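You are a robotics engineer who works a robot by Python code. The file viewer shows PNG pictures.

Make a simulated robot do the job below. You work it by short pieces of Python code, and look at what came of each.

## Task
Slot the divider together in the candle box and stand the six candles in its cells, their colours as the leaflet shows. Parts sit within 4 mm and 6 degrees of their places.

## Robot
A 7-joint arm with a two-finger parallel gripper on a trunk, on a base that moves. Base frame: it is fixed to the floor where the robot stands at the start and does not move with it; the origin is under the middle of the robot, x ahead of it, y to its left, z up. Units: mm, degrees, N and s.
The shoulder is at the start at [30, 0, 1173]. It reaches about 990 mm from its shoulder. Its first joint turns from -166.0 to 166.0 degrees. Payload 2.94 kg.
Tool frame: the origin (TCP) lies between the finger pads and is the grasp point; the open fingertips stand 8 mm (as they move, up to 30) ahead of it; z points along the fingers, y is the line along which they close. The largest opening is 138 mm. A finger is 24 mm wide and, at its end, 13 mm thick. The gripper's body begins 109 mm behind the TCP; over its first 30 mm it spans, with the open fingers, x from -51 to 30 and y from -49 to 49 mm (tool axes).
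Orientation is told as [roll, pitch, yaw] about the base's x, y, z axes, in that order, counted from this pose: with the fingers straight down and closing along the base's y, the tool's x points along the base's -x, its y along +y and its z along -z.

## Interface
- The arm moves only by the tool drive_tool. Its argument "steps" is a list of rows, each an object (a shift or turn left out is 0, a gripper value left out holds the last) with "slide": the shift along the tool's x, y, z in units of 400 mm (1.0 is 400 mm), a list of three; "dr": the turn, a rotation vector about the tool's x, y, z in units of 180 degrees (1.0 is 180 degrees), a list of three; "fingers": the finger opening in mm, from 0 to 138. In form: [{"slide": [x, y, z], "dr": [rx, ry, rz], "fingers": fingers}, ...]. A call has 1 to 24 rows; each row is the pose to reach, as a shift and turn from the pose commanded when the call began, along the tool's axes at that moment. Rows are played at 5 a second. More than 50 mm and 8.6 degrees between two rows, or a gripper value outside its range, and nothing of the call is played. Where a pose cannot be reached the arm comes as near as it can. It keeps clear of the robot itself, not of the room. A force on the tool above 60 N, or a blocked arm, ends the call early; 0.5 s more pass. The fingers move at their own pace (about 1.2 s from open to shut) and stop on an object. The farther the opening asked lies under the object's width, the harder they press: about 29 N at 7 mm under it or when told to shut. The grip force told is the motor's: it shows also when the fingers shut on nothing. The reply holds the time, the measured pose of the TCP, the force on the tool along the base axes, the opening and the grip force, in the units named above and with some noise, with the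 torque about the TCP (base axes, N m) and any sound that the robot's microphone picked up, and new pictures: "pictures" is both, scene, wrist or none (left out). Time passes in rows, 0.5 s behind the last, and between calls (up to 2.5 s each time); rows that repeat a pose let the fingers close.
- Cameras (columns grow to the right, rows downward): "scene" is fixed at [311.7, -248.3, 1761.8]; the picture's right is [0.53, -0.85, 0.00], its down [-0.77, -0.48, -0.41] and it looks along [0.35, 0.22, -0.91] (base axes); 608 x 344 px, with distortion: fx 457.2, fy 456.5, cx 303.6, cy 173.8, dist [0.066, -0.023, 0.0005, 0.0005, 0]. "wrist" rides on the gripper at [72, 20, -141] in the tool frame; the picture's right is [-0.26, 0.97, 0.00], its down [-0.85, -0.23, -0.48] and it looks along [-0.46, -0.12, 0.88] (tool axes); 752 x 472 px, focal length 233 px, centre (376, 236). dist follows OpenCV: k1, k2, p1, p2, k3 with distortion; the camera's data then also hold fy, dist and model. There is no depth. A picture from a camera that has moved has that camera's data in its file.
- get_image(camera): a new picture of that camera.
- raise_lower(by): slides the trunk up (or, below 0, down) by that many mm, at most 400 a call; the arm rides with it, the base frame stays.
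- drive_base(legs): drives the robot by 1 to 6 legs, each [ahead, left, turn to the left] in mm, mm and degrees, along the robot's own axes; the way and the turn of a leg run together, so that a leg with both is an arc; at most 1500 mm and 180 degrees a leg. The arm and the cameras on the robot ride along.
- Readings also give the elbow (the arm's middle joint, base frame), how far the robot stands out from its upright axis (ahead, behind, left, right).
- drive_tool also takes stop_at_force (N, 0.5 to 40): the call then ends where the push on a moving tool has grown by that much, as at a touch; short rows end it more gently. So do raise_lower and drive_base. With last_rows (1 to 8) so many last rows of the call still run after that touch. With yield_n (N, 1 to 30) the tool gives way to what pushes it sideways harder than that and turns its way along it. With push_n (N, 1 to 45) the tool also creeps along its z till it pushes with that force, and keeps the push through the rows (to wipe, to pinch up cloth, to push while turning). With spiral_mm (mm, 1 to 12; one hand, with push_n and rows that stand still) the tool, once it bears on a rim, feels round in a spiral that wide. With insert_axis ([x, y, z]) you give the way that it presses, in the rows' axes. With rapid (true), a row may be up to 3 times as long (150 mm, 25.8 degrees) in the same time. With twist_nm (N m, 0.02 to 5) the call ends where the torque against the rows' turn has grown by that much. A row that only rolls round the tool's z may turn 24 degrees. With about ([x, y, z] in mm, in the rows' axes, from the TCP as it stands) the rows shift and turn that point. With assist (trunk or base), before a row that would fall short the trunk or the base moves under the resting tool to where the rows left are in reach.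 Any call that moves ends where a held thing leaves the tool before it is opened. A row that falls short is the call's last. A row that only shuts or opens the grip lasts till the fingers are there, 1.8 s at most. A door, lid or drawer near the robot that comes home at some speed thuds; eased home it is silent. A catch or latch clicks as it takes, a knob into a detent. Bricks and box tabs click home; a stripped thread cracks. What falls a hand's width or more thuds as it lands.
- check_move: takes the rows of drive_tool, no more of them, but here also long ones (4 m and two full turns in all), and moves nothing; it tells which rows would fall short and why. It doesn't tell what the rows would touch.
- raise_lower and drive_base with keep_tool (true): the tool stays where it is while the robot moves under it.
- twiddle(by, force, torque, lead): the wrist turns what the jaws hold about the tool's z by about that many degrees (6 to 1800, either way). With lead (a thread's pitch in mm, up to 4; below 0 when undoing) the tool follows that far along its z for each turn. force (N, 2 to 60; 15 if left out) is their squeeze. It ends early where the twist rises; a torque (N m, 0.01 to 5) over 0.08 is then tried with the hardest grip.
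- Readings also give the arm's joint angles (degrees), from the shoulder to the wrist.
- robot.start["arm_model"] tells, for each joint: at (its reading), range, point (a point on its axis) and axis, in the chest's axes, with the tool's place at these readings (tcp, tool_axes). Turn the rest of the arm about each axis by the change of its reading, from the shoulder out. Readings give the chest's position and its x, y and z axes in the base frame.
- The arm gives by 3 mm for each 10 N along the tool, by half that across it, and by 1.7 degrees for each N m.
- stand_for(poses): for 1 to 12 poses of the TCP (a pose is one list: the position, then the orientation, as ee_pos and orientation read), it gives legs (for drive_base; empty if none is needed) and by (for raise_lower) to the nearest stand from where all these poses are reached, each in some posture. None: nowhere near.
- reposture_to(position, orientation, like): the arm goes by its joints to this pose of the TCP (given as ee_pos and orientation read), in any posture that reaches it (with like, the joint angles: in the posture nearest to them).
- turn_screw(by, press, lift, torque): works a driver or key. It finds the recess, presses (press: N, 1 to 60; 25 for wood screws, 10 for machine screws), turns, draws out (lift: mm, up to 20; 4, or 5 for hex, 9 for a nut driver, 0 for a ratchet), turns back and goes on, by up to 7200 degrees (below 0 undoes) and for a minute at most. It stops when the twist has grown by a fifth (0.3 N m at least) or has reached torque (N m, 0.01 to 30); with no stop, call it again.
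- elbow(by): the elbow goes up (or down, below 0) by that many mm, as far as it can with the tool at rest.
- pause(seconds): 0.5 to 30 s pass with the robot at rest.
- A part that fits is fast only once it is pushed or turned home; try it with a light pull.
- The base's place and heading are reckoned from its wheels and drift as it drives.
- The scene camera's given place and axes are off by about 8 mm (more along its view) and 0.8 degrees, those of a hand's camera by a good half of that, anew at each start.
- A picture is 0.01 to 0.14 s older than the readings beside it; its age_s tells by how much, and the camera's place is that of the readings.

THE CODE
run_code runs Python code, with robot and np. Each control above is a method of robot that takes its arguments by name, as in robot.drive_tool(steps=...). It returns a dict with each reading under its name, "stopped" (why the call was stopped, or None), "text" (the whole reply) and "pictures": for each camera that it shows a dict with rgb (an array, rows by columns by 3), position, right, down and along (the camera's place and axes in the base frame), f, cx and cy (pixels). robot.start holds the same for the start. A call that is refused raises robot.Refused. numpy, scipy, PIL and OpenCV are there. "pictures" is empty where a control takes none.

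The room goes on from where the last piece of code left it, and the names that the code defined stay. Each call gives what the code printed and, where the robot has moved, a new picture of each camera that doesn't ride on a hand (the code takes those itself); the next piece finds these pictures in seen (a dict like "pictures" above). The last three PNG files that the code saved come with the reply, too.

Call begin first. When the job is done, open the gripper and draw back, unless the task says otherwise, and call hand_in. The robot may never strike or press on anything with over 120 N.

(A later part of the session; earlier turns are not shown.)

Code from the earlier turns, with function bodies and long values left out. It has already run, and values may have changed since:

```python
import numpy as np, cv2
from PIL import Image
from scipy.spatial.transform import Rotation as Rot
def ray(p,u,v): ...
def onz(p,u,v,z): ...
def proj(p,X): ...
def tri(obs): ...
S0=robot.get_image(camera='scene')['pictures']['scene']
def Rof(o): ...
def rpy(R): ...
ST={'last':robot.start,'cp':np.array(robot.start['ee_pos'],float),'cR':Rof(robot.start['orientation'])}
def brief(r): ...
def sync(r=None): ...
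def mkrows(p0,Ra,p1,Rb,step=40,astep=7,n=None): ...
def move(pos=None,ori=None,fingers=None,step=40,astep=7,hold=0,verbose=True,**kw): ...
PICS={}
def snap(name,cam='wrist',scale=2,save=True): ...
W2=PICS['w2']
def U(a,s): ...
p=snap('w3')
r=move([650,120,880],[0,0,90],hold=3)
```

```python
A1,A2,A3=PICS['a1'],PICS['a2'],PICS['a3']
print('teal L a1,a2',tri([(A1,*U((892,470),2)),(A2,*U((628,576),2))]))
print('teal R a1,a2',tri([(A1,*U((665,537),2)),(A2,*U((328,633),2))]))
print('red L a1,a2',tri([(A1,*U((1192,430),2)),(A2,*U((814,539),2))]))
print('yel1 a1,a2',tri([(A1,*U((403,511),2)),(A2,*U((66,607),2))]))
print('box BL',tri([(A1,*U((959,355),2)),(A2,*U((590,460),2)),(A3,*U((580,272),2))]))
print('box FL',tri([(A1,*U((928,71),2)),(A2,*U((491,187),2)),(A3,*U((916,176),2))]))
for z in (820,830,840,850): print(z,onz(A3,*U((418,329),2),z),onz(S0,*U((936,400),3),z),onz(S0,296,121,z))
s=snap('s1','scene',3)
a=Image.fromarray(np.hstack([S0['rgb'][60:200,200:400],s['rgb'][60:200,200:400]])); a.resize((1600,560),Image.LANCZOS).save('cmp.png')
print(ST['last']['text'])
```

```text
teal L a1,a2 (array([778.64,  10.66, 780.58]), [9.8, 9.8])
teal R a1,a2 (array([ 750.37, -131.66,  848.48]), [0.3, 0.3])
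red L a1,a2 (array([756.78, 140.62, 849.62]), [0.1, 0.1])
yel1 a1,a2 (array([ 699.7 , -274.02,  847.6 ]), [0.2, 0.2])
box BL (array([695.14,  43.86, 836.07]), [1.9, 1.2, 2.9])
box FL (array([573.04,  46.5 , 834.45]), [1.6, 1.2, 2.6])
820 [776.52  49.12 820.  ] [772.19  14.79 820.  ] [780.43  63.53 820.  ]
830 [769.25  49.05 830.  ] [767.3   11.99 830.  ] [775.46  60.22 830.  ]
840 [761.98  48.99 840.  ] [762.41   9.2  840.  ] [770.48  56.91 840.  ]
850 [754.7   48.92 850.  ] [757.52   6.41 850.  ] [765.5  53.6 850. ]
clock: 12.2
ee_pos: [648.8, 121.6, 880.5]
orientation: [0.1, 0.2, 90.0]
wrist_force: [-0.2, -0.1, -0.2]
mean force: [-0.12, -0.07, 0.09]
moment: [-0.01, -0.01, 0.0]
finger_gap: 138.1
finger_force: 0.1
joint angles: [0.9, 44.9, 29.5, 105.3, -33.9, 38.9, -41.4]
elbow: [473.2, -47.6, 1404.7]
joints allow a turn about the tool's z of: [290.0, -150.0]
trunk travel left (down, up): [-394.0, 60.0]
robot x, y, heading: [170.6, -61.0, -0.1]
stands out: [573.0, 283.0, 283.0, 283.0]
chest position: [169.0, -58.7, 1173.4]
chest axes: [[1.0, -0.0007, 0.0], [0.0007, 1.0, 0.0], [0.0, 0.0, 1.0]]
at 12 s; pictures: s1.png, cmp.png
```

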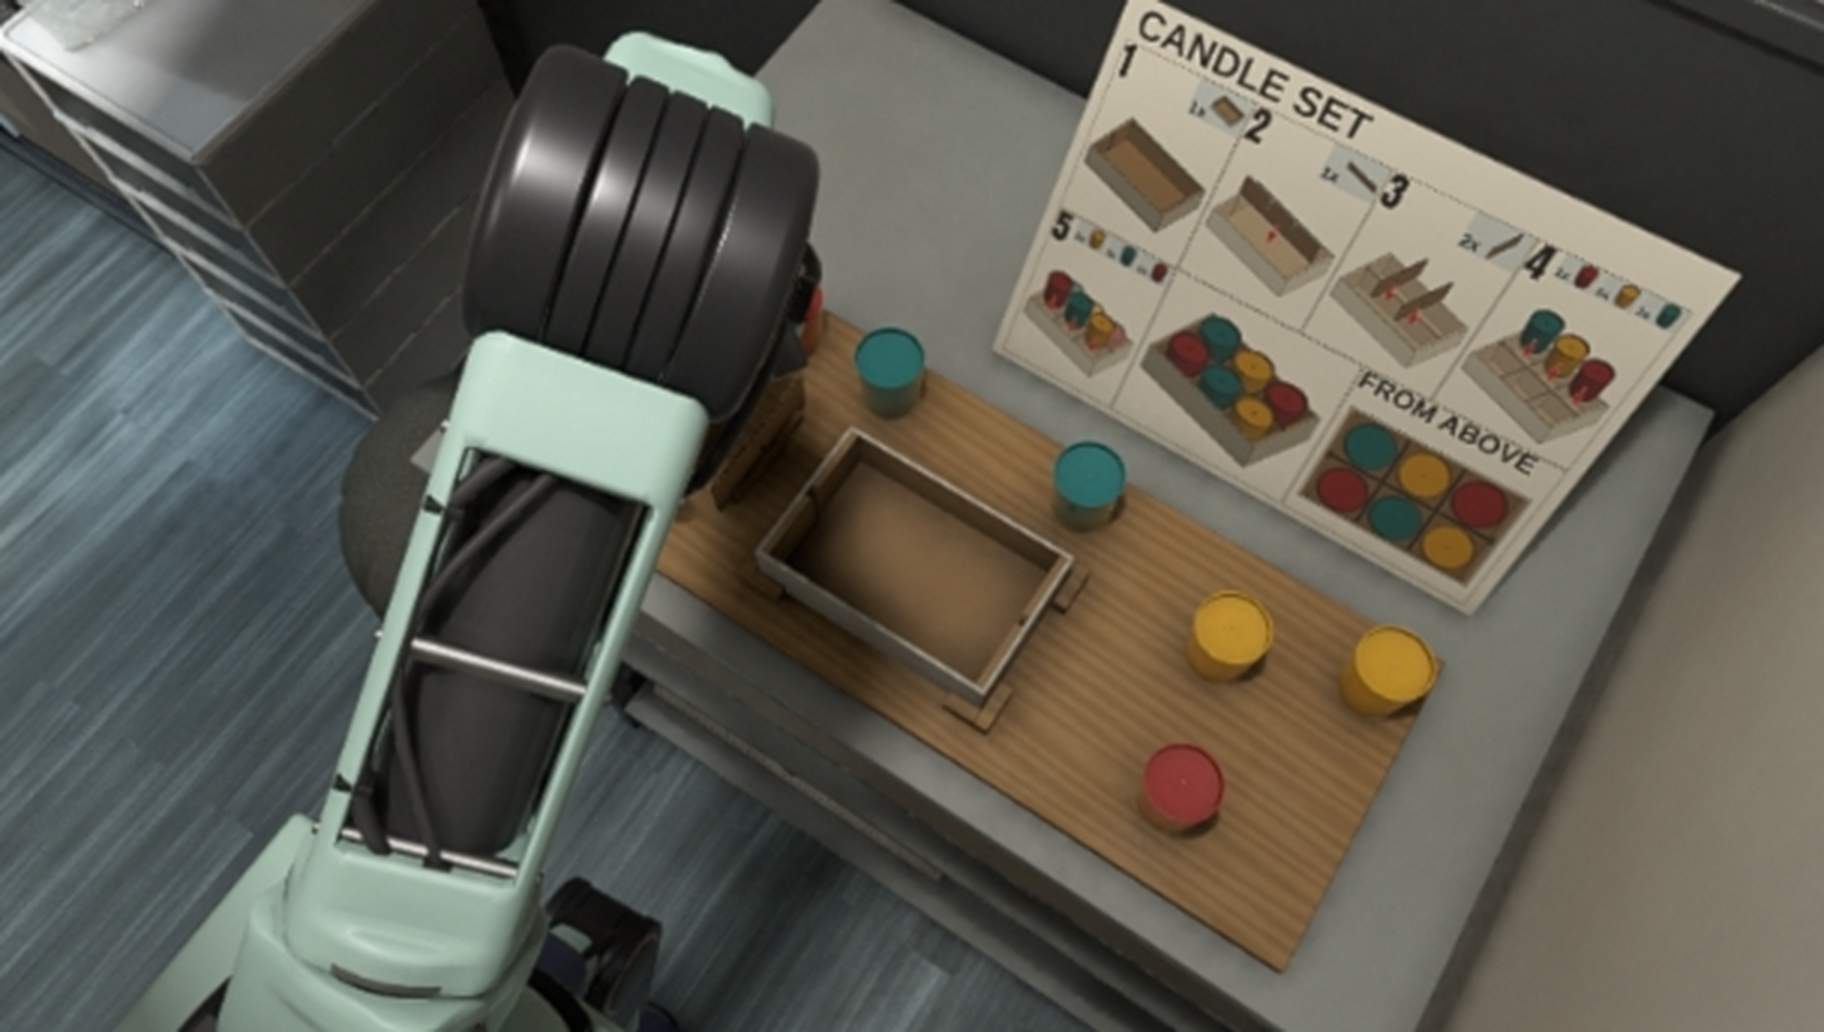

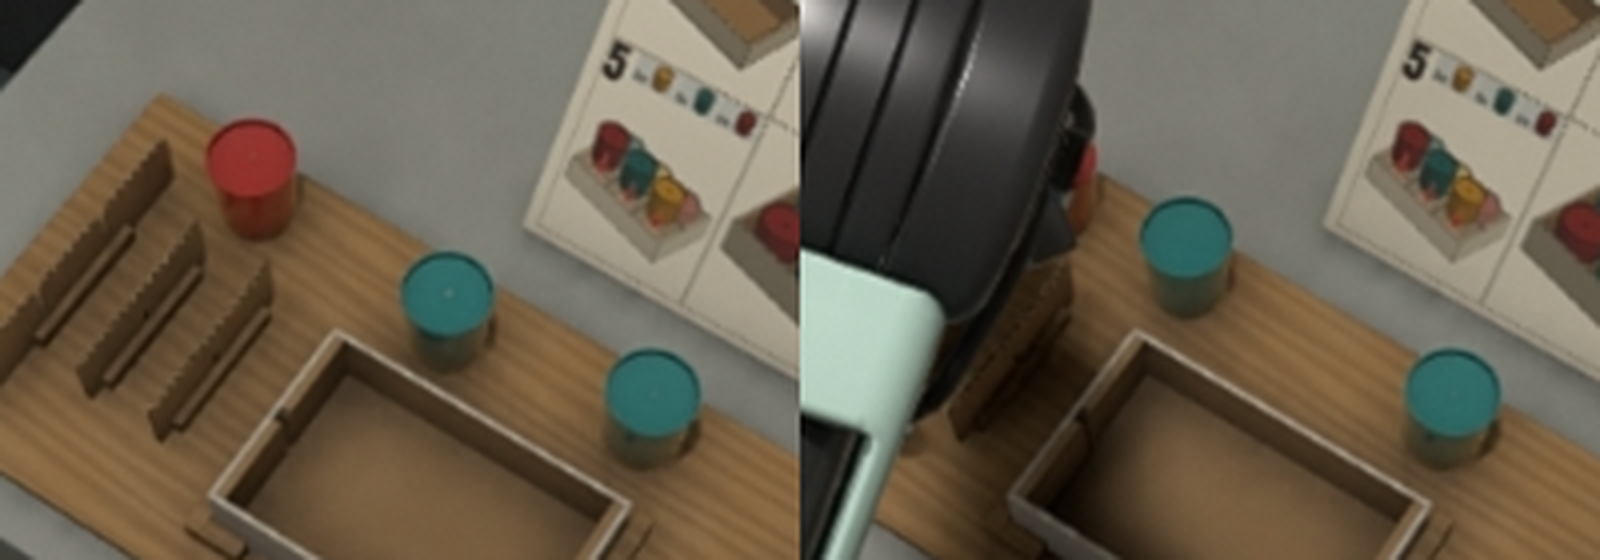

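```python
L=[];C=[];I=[]
for i in range(8):
    r=robot.pause(seconds=0.5); L.append(r['ee_pos']+r['orientation']+r['chest position'])
    p=robot.get_image(camera='wrist')['pictures']['wrist']; C.append(list(p['position'])+list(p['along']*1000)+list(p['right']*1000)); I.append(p['rgb'].astype(float))
print(np.array(L)); print(np.array(C)); print(ST['cp'],rpy(ST['cR']))
print(np.std(I,axis=0).mean())
print(r['joint angles'])
```

```text
[[ 648.9  121.6  880.5    0.1    0.2   89.9  169.   -58.7 1173.4]
 [ 648.9  121.6  880.4    0.1    0.2   89.9  169.   -58.7 1173.4]
 [ 648.9  121.6  880.5    0.1    0.2   89.9  169.   -58.7 1173.4]
 [ 648.9  121.6  880.4    0.1    0.2   89.9  169.   -58.7 1173.4]
 [ 648.9  121.6  880.5    0.1    0.2   89.9  169.   -58.7 1173.4]
 [ 648.9  121.6  880.5    0.1    0.2   89.9  169.   -58.7 1173.4]
 [ 648.9  121.6  880.5    0.1    0.2   89.9  169.   -58.7 1173.4]
 [ 648.9  121.6  880.5    0.1    0.2   89.9  169.   -58.7 1173.4]]
[[ 630.3   47.8 1021.   125.2  456.6 -880.9 -964.7  263.6   -0.5]
 [ 630.3   47.8 1021.   125.2  456.6 -880.9 -964.7  263.6   -0.5]
 [ 630.3   47.8 1021.   125.2  456.6 -880.9 -964.7  263.6   -0.5]
 [ 630.3   47.8 1021.   125.2  456.5 -880.9 -964.7  263.6   -0.5]
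 [ 630.3   47.8 1021.   125.2  456.6 -880.9 -964.7  263.5   -0.5]
 [ 630.3   47.8 1021.   125.2  456.6 -880.9 -964.7  263.5   -0.5]
 [ 630.3   47.8 1021.   125.2  456.5 -880.9 -964.7  263.6   -0.5]
 [ 630.3   47.8 1021.   125.2  456.5 -880.9 -964.7  263.6   -0.5]]
[650. 120. 880.] [ 0.  0. 90.]
4.168888036908804
[0.9, 45.0, 29.5, 105.3, -33.9, 38.9, -41.4]
at 16 s; pictures: scene
```

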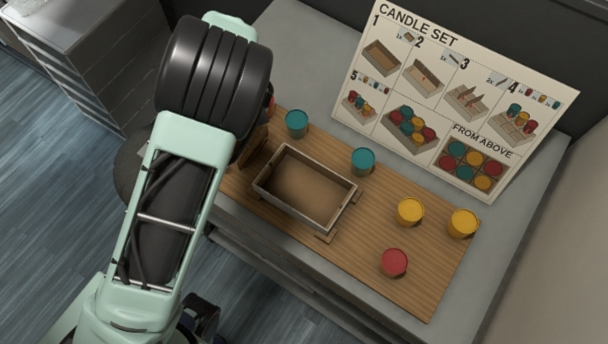

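```python
def snap(name,cam='wrist',scale=2,save=True,n=4,settle=True):
    if settle: ST['last']=robot.pause(seconds=0.5)
    ps=[robot.get_image(camera=cam)['pictures'][cam] for i in range(n)]
    p=ps[-1]; p['img']=np.mean([q['rgb'].astype(np.float32) for q in ps],0); p['rgb']=p['img'].round().astype(np.uint8)
    p['tcp']=np.array(ST['last']['ee_pos']); p['ori']=np.array(ST['last']['orientation']); PICS[name]=p
    if save:
        im=Image.fromarray(p['rgb']); im.resize((im.width*scale,im.height*scale),Image.LANCZOS).save(name+'.png')
    return p
snap('c0',save=False)
for nm,pos,ori in [('c1',[640,0,910],[0,0,90]),('c2',[640,-120,930],[0,0,135]),('c3',[600,-60,920],[0,0,180]),('c4',[660,-40,1000],[0,0,90]),('c5',[680,-40,910],[0,0,0]),('c6',[660,-180,920],[0,0,-30]),('c7',[640,-80,910],[0,0,-90]),('c8',[640,80,910],[0,0,-90])]:
    move(pos,ori,verbose=False); p=snap(nm,save=nm in('c3','c7','c8')); print(nm,brief(ST['last']))
```

```text
c1 t=18.6 pos=[638.9, 0.9, 909.4] ori=[0.0, 0.2, 89.9] F=[-0.7, -0.3, 0.7] M=[-0.03, -0.01, 0.0] gap=138.1 ff=0.1 stop=None
c2 t=20.9 pos=[639.0, -122.2, 930.8] ori=[0.0, 0.0, 135.1] F=[-0.4, -0.3, 0.9] M=[0.02, 0.01, 0.03] gap=138.1 ff=0.0 stop=None
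c3 t=23.2 pos=[598.7, -59.6, 920.6] ori=[-0.1, 0.0, 179.9] F=[0.7, -0.7, -0.7] M=[-0.02, -0.04, 0.05] gap=138.1 ff=0.0 stop=None
c4 t=26.8 pos=[659.1, -39.9, 999.1] ori=[0.1, 0.0, 90.0] F=[-0.5, -0.6, -0.3] M=[-0.02, 0.01, -0.01] gap=138.1 ff=0.0 stop=None
c5 t=30.2 pos=[679.2, -40.4, 910.2] ori=[-0.3, 0.2, 0.0] F=[-0.3, -1.3, -1.1] M=[-0.02, -0.01, 0.0] gap=138.1 ff=0.0 stop=None
c6 t=32.2 pos=[659.4, -180.1, 922.8] ori=[0.0, 0.3, -30.3] F=[-0.3, 0.5, 0.8] M=[0.02, -0.02, -0.02] gap=138.1 ff=0.1 stop=None
c7 t=35.0 pos=[638.8, -80.7, 910.1] ori=[-0.2, 0.0, -90.1] F=[-0.8, 0.4, -0.1] M=[-0.01, 0.01, -0.01] gap=138.1 ff=0.0 stop=None
c8 t=37.0 pos=[637.1, 79.2, 907.4] ori=[-0.3, 0.0, -90.1] F=[0.1, -0.4, -0.6] M=[0.01, 0.0, 0.02] gap=138.1 ff=0.1 stop=None
at 37 s; pictures: scene, c3.png, c7.png, c8.png
```

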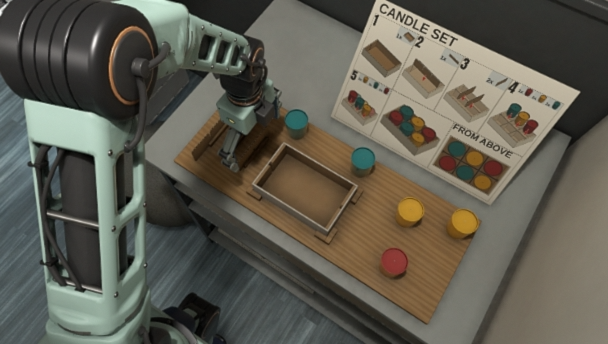

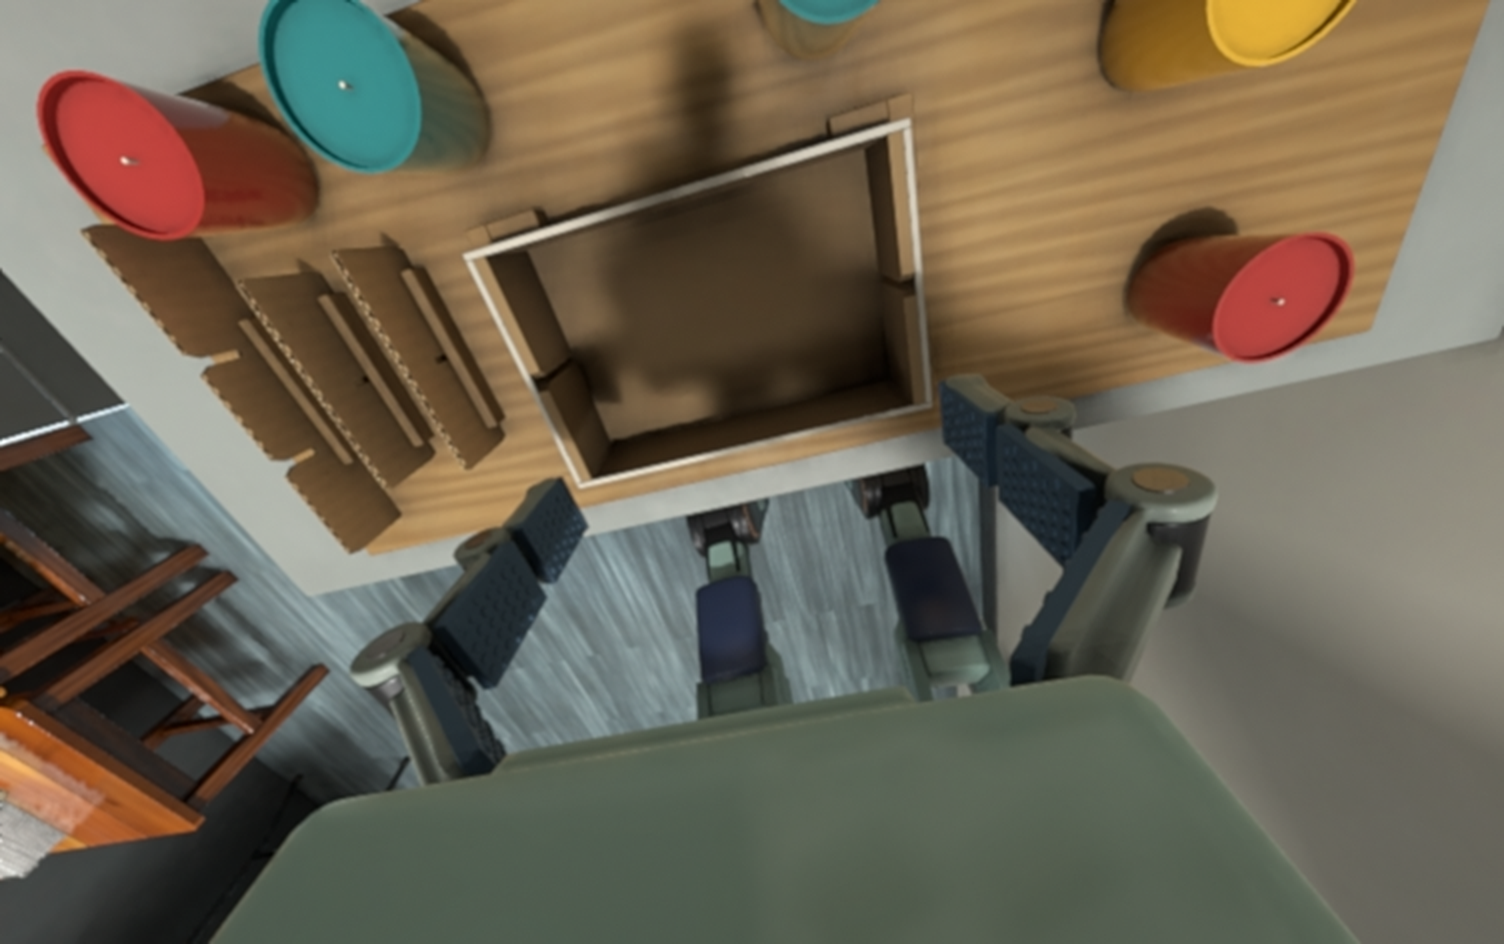

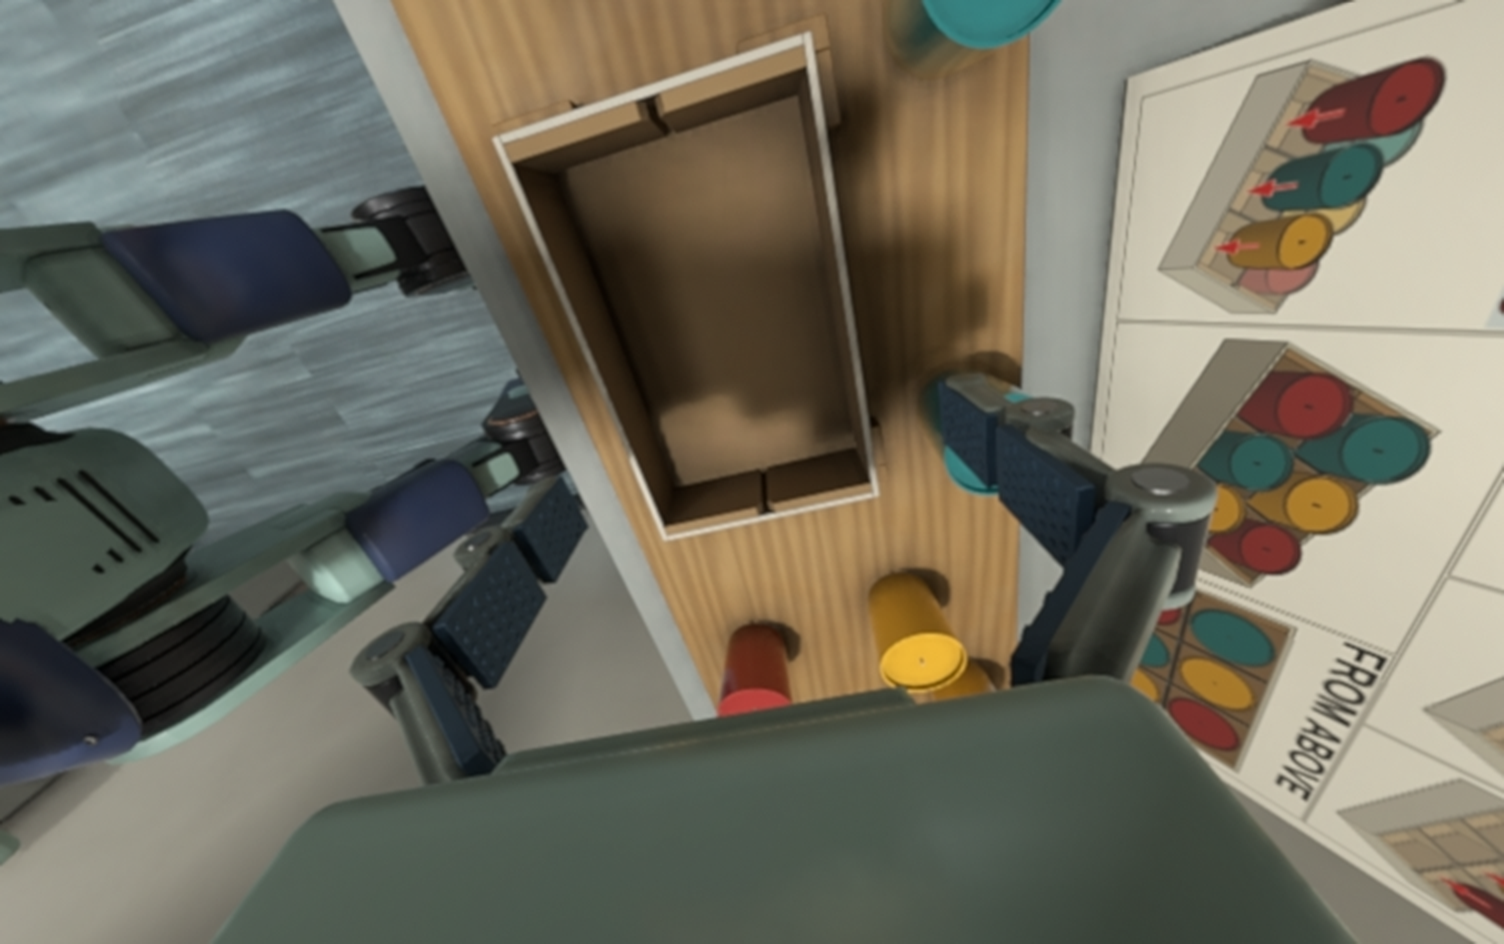

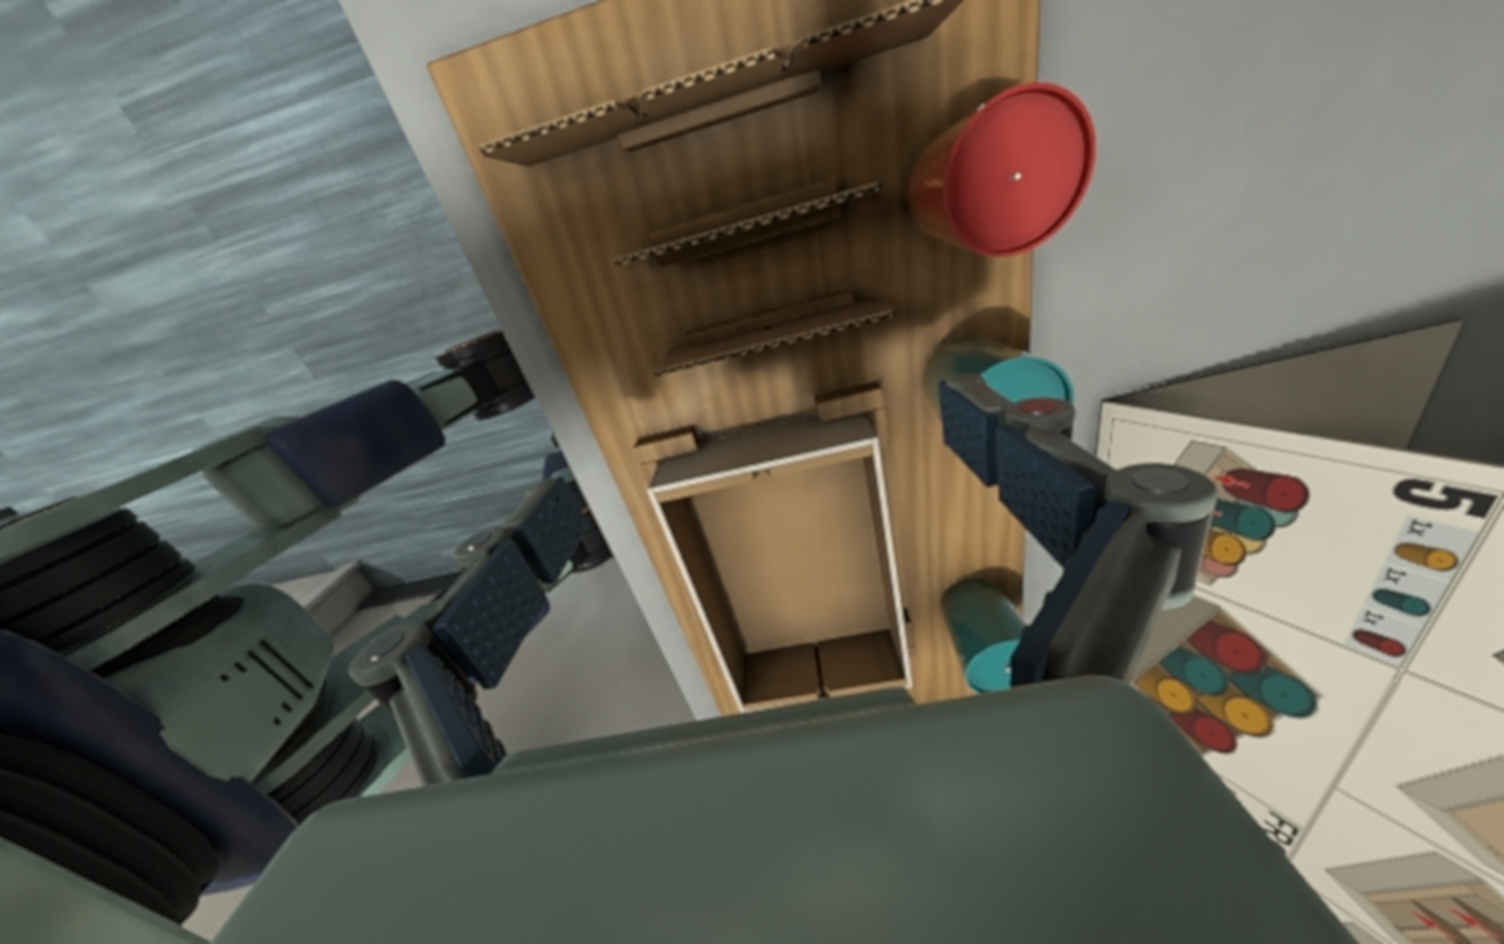

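```python
from scipy.optimize import least_squares
from scipy.ndimage import map_coordinates, gaussian_filter
HE=np.zeros(7)
def cam(p,he=None):
    he=HE if he is None else he
    Rc=np.stack([p['right'],p['down'],p['along']],1)
    R2=Rc@Rot.from_rotvec(he[3:6],degrees=True).as_matrix()
    q=dict(p); q['position']=np.array(p['position'])+Rc@he[:3]; q['right'],q['down'],q['along']=R2.T; q['f']=p['f']*(1+he[6]/100)
    return q
def rect(b):
    cx,cy,z,yaw,Wd,Ln=b; c,s=np.cos(np.radians(yaw)),np.sin(np.radians(yaw))
    return np.array([[cx+c*a-s*d,cy+s*a+c*d,z] for a,d in [(-Wd/2,Ln/2),(Wd/2,Ln/2),(Wd/2,-Ln/2),(-Wd/2,-Ln/2)]])
# mask of gripper (open) in the wrist picture
GM=np.zeros((472,752),np.uint8)
for poly in [[(200,944),(300,800),(410,775),(340,665),(450,530),(560,465),(600,520),(520,745),(900,675),(1000,675),(1025,570),(930,450),(930,368),(1080,385),(1230,480),(1150,680),(1380,944)]]:
    cv2.fillPoly(GM,[(np.array(poly)/2).astype(np.int32)],1)
def ridge_pts(p,A,B,n=24,hw=6,ch=2,mask=GM,minc=25):
    q=cam(p); im=(p['img'] if 'img' in p else p['rgb'].astype(np.float32))[:,:,ch]
    P=proj(q,A+np.linspace(.08,.92,n)[:,None]*(B-A)); d=P[-1]-P[0]; d/=np.linalg.norm(d); nr=np.array([-d[1],d[0]])
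    out=[]; s=np.arange(-hw,hw+.01,.25)
    for u in P:
        if not(8<u[0]<744 and 8<u[1]<464) or (mask is not None and mask[int(u[1]),int(u[0])]): continue
        pr=np.mean([map_coordinates(im,[(u+k*d)[1]+s*nr[1],(u+k*d)[0]+s*nr[0]],order=1) for k in(-2,-1,0,1,2)],0)
        i=pr.argmax()
        if i<6 or i>len(s)-7: continue
        lo_l=pr[max(0,i-14):i].min(); lo_r=pr[i:i+15].min()
        if pr[i]-max(lo_l,lo_r)<minc: continue
        tl=(pr[i]+lo_l)/2; tr=(pr[i]+lo_r)/2
        a=i
        while pr[a]>tl: a-=1
        b=i
        while pr[b]>tr: b+=1
        sa=s[a]+.25*(tl-pr[a])/(pr[a+1]-pr[a]); sb=s[b]-.25*(tr-pr[b])/(pr[b-1]-pr[b])
        out.append(u+nr*(sa+sb)/2)
    return np.array(out).reshape(-1,2)
def linedist(q,A,B,pts):
    P=proj(q,[A,B]); d=P[1]-P[0]; d/=np.linalg.norm(d); return (pts-P[0])@np.array([-d[1],d[0]])
C3,C7=PICS['c3'],PICS['c7']
print(tri([(A1,*U((601,441),2)),(C3,*U((910,120),2)),(C7,*U((877,494),2))]), tri([(A1,*U((517,202),2)),(C3,*U((931,407),2)),(C7,*U((666,540),2))]))
names=['a1','a2','c0','c1','c2','c3','c4','c5','c6','c7','c8','w2']
box=np.array([633,-52,835,-0.5,119,190.])
for it in range(4):
    Rr=rect(box); obs=[]
    for nm in names:
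        for k in range(4):
            pts=ridge_pts(PICS[nm],Rr[k],Rr[(k+1)%4],hw=9 if it<2 else 5)
            if len(pts)>3: obs.append((nm,k,pts))
    def res(x):
        Rr=rect(x[:6]); cs={nm:cam(PICS[nm],x[6:]) for nm in names}
        return np.concatenate([linedist(cs[nm],Rr[k],Rr[(k+1)%4],pts) for nm,k,pts in obs]+[x[6:9]/4*.5,x[9:12]/.5*.5,x[12:]*5])
    s=least_squares(res,np.r_[box,HE],loss='soft_l1',f_scale=.5); box=s.x[:6]; HE=s.x[6:]
    print(box,HE,np.median(abs(s.fun)),len(s.fun))
Rr=rect(box)
for nm,k,pts in obs:
    e=linedist(cam(PICS[nm]),Rr[k],Rr[(k+1)%4],pts); print(nm,k,len(pts),round(np.median(e),2),round(np.std(e),2),end=' | ')
```

```text
(array([ 688.57, -147.36,  844.03]), [1.9, 1.2, 0.9]) (array([ 574.03, -142.68,  849.51]), [1.1, 1.0, 0.7])
[631.65 -52.19 844.87  -1.05 120.19 192.34] [ 0.76  2.64 -7.94  0.09  0.05  0.06 -0.61] 0.2759234290480536 969
[631.65 -52.18 844.89  -1.05 120.18 192.34] [ 0.78  2.66 -7.96  0.1   0.04  0.06 -0.61] 0.28013489207187153 969
[631.65 -52.18 844.88  -1.05 120.18 192.34] [ 0.78  2.65 -7.95  0.1   0.04  0.06 -0.61] 0.2801991423608915 969
[631.65 -52.18 844.88  -1.05 120.18 192.34] [ 0.78  2.65 -7.95  0.1   0.04  0.06 -0.61] 0.27917576326105886 970
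a1 0 24 -0.01 0.08 | a1 1 24 0.12 0.08 | a1 2 24 -0.34 0.04 | a1 3 24 0.01 0.08 | a2 0 24 -0.32 0.15 | a2 1 24 0.18 0.06 | a2 2 24 0.36 0.13 | a2 3 22 0.24 0.09 | c0 0 24 -0.11 0.13 | c0 1 8 -0.12 0.03 | c0 3 4 0.7 0.05 | c1 0 17 -0.12 0.06 | c1 1 24 -0.39 0.06 | c1 2 6 -0.65 0.07 | c1 3 19 -0.07 0.06 | c2 0 21 -1.0 0.07 | c2 1 17 -1.46 0.05 | c2 2 24 0.81 0.11 | c2 3 24 0.81 0.05 | c3 0 19 0.6 0.06 | c3 1 24 0.42 0.06 | c3 2 24 -0.2 0.1 | c3 3 20 0.38 0.09 | c4 0 24 -0.14 0.03 | c4 1 24 0.17 0.09 | c4 2 24 0.35 0.09 | c4 3 24 -0.19 0.07 | c5 0 24 -0.21 0.09 | c5 1 22 0.15 0.08 | c5 2 24 -0.98 0.07 | c5 3 24 -0.98 0.08 | c6 1 24 0.12 0.03 | c6 2 24 0.45 0.07 | c6 3 10 0.07 0.05 | c7 0 24 0.09 0.1 | c7 1 23 -0.48 0.09 | c7 2 24 -0.11 0.05 | c7 3 19 0.24 0.06 | c8 0 24 0.88 0.06 | c8 1 24 -0.14 0.14 | c8 3 24 0.05 0.08 | w2 0 24 0.35 0.07 | w2 1 16 0.41 0.03 | w2 2 24 -0.4 0.07 | w2 3 24 -0.39 0.04 |
at 37 s; pictures: none, as the robot has not moved
```

```python
def T(*obs,s=2): return tri([(cam(PICS[n]),*U(uv,s)) for n,uv in obs])
print('long front top',T(('a2',(862,38)),('a3',(961,534)),('c3',(350,552)),('c8',(483,150))))
print('long back top',T(('a2',(926,481)),('a3',(615,602)),('c3',(83,230)),('a1',(1292,377))))
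print('long bottom back',T(('a1',(1210,372)),('a3',(629,551)),('a2',(893,436))))
print('long bottom front',T(('c3',(400,513)),('a3',(934,488)),('a2',(843,88)),('c8',(527,165))))
print('mid front top',T(('a1',(1194,61)),('a2',(755,179)),('a3',(878,462)),('c8',(617,263))))
print('mid back top',T(('a1',(1185,332)),('a2',(811,436)),('a3',(645,514)),('c8',(880,186)),('c3',(241,280))))
print('in front top',T(('a1',(1068,98)),('a2',(642,213)),('a3',(863,355)),('c8',(655,373)),('c3',(466,469))))
print('in back top',T(('a1',(1079,356)),('a2',(712,460)),('a3',(604,417)),('c8',(892,312)),('c3',(334,253))))
print('board FL',T(('c8',(429,65)),('a3',(980,539)),('w2',(1262,99)),('c3',(368,554))))
print('board FR',T(('c3',(1370,330)),('a1',(155,272)),('w2',(469,323))))
print('board BL',T(('a2',(987,515)),('a1',(1284,429)),('a3',(594,612))))
print('floor BL?',T(('a1',(917,349)),('c7',(799,97))), T(('a1',(888,135)),('c7',(567,173)),('c3',(611,441))))
print('redL',T(('a1',(1192,430)),('a2',(814,539)),('c3',(126,160)),('c8',(1017,176))))
print('tealL',T(('a2',(628,576)),('a3',(418,329)),('c3',(344,86))))
print('redR',T(('a1',(254,316)),('c3',(1279,301)),('w2',(591,371))))
def ortho(p,z,x0,x1,y0,y1,k=5):
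    # picture up = +x, picture left = +y
    xs=np.arange(x1,x0,-1/k); ys=np.arange(y1,y0,-1/k)
    X,Y=np.meshgrid(xs,ys,indexing='ij'); P=proj(cam(p) if 'dist' not in p else p,np.stack([X.ravel(),Y.ravel(),np.full(X.size,z)],1)).astype(np.float32)
    im=cv2.remap(p['rgb'],P[:,0].reshape(X.shape),P[:,1].reshape(X.shape),cv2.INTER_CUBIC)
    for x in range(int(np.ceil(x0/10))*10,int(x1)+1,10):
        r_=int(round((x1-x)*k)); cv2.line(im,(0,r_),(10,r_),(0,255,0),1); cv2.putText(im,str(x),(12,r_+4),0,.4,(0,255,0),1)
    for y in range(int(np.ceil(y0/10))*10,int(y1)+1,10):
        c=int(round((y1-y)*k)); cv2.line(im,(c,0),(c,10),(0,255,0),1); cv2.putText(im,str(y),(c-12,22),0,.4,(0,255,0),1)
    return im
Image.fromarray(np.vstack([np.hstack([ortho(PICS[n],844.9,555,710,-165,60,4) for n in g]) for g in(('c3','c7'),('c5','c1'))])).save('o.png')
```

```text
long front top (array([565.25, 204.08, 841.01]), [1.2, 0.4, 0.8, 1.3])
long back top (array([748.23, 202.16, 840.24]), [0.3, 0.8, 1.1, 1.1])
long bottom back (array([742.95, 196.22, 802.66]), [5.4, 4.6, 10.0])
long bottom front (array([563.59, 203.66, 796.69]), [1.7, 0.7, 0.9, 1.5])
mid front top (array([599.5 , 153.09, 842.68]), [0.3, 1.2, 0.4, 1.1])
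mid back top (array([712.05, 151.72, 840.24]), [1.3, 1.0, 0.7, 1.2, 1.5])
in front top (array([598.04, 103.64, 840.97]), [0.4, 1.0, 0.2, 1.1, 0.4])
in back top (array([710.67, 101.39, 840.97]), [1.4, 0.6, 0.7, 0.5, 0.8])
board FL (array([538.68, 248.09, 795.93]), [1.0, 0.8, 1.2, 1.4])
board FR (array([ 525.97, -408.77,  795.85]), [1.0, 0.7, 0.3])
board BL (array([798.66, 246.57, 792.72]), [0.9, 1.1, 1.7])
floor BL? (array([690.94,  32.36, 813.28]), [0.4, 0.4]) (array([580.71,  35.98, 802.93]), [1.4, 1.3, 1.3])
redL (array([756.05, 141.45, 859.06]), [0.9, 0.7, 1.1, 0.8])
tealL (array([753.26,  46.84, 858.75]), [1.0, 0.2, 1.0])
redR (array([ 583.88, -293.71,  858.12]), [0.3, 0.4, 0.6])
at 37 s; pictures: o.png
```

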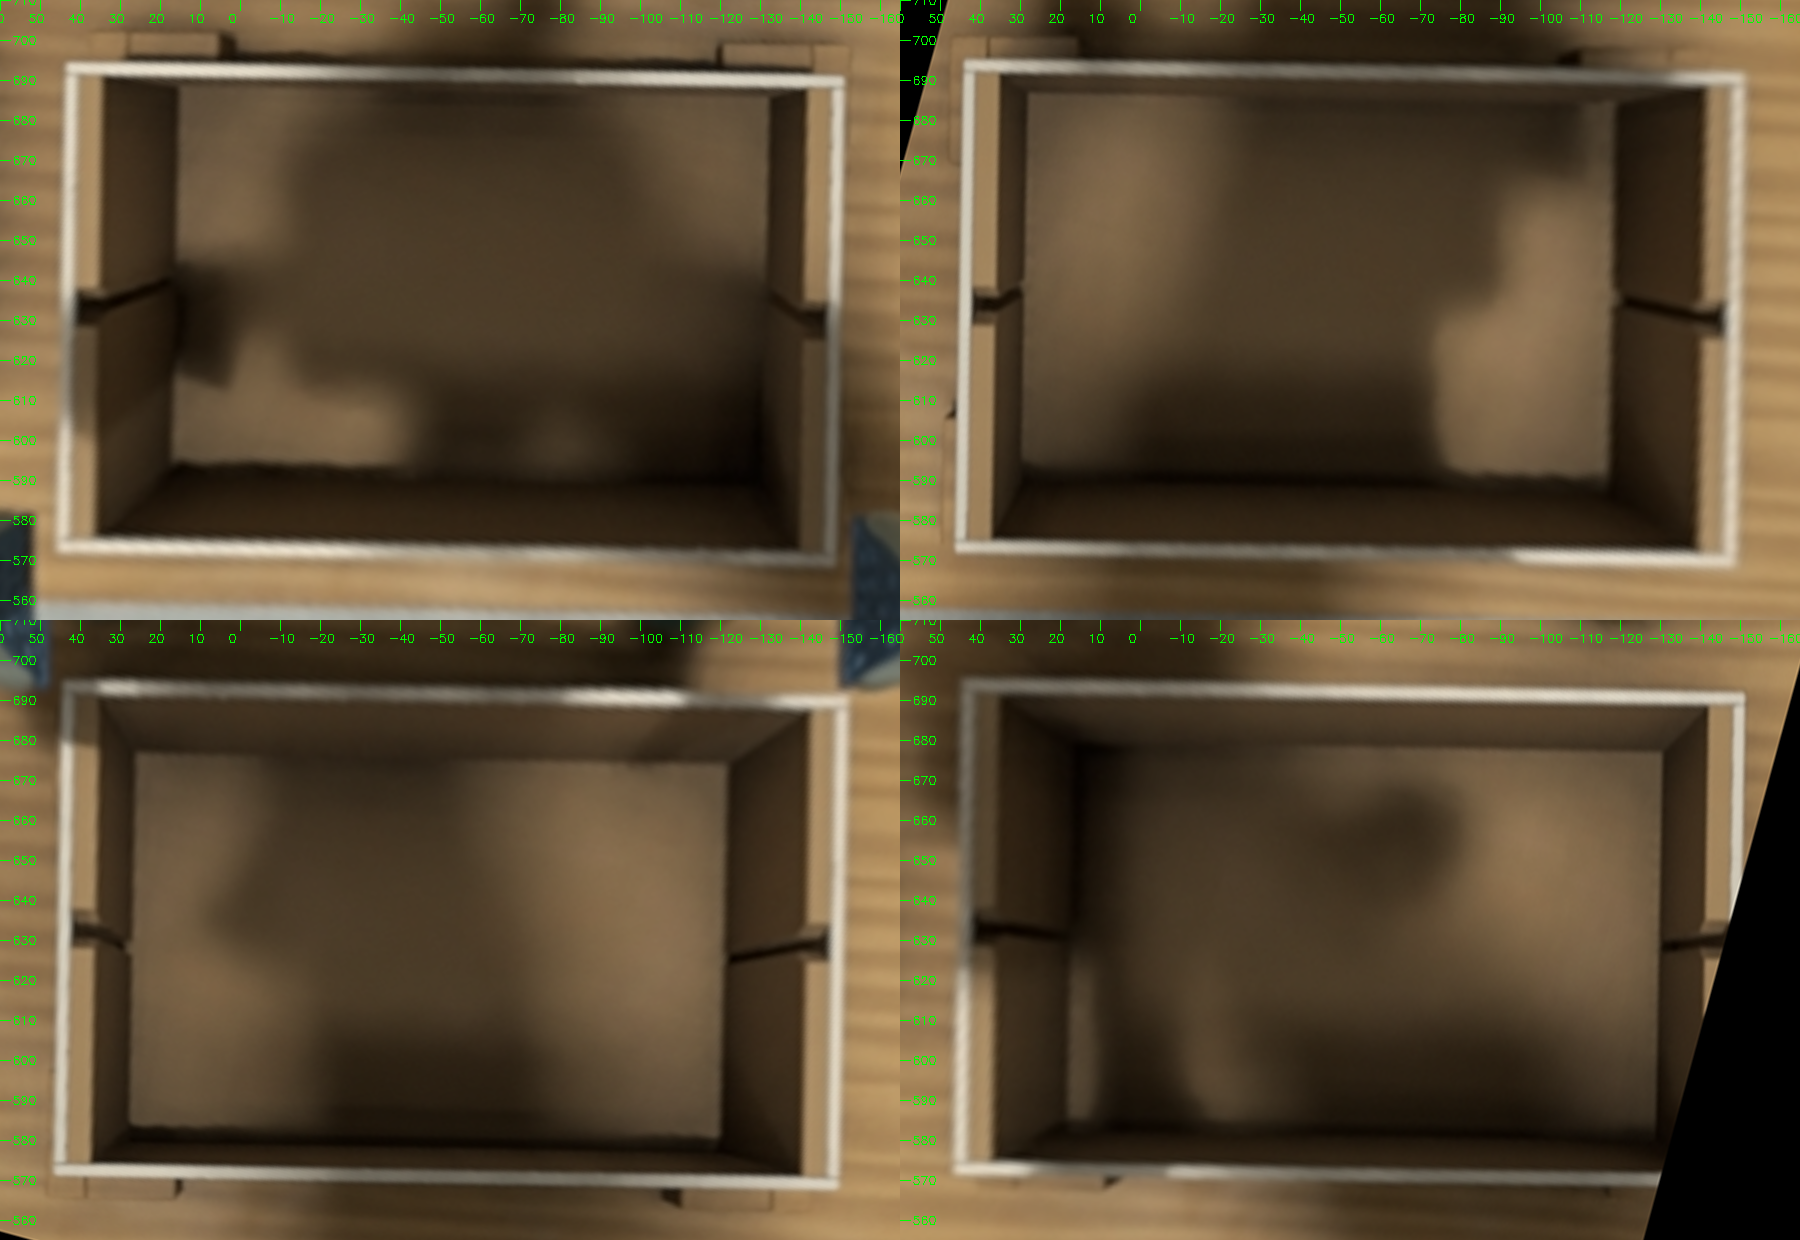

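```python
move([640,-60,930],[0,0,0],verbose=False)
move([620,-215,900],[0,0,0],fingers=52,hold=5); snap('f52')
move(fingers=0,hold=5); snap('f0')
move([620,-215,850],hold=1)
r=move([620,-215,800],step=4,stop_at_force=3)
snap('f0t')
```

```text
t=41.9 pos=[618.4, -217.0, 899.7] ori=[0.2, -0.1, -0.2] F=[0.3, -0.5, 0.3] M=[0.01, -0.01, 0.02] gap=52.3 ff=0.1 stop=None
  >> ['mean force: [-0.24, -0.23, -0.12]', "joints allow a turn about the tool's z of: [240.0, -200.0]"]
t=44.4 pos=[618.4, -216.9, 899.7] ori=[0.2, -0.1, -0.2] F=[0.8, -0.1, 0.8] M=[0.0, 0.0, -0.01] gap=0.0 ff=21.4 stop=None
  >> ['mean force: [-0.13, 0.04, 0.0]', "joints allow a turn about the tool's z of: [240.0, -200.0]"]
t=45.9 pos=[619.9, -217.3, 848.5] ori=[0.2, -0.1, -0.2] F=[-0.1, -0.5, -0.4] M=[-0.03, -0.03, 0.0] gap=0.0 ff=20.5 stop=None
  >> ["joints allow a turn about the tool's z of: [240.0, -200.0]"]
t=48.4 pos=[619.8, -215.8, 818.2] ori=[0.1, -0.1, -0.2] F=[0.7, -0.2, 1.4] M=[-0.01, 0.0, 0.01] gap=0.0 ff=20.7 stop=stopped in row 10: the force on the tool changed by as much as was asked; the commanded pose now lies on the row's line, as far along as the tool got
  >> ["joints allow a turn about the tool's z of: [250.0, -210.0]", "stopped in row 10: the force on the tool changed by as much as was asked; the commanded pose now lies on the row's line, as far along as the tool got"]
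at 49 s; pictures: scene, f52.png, f0.png, f0t.png
```

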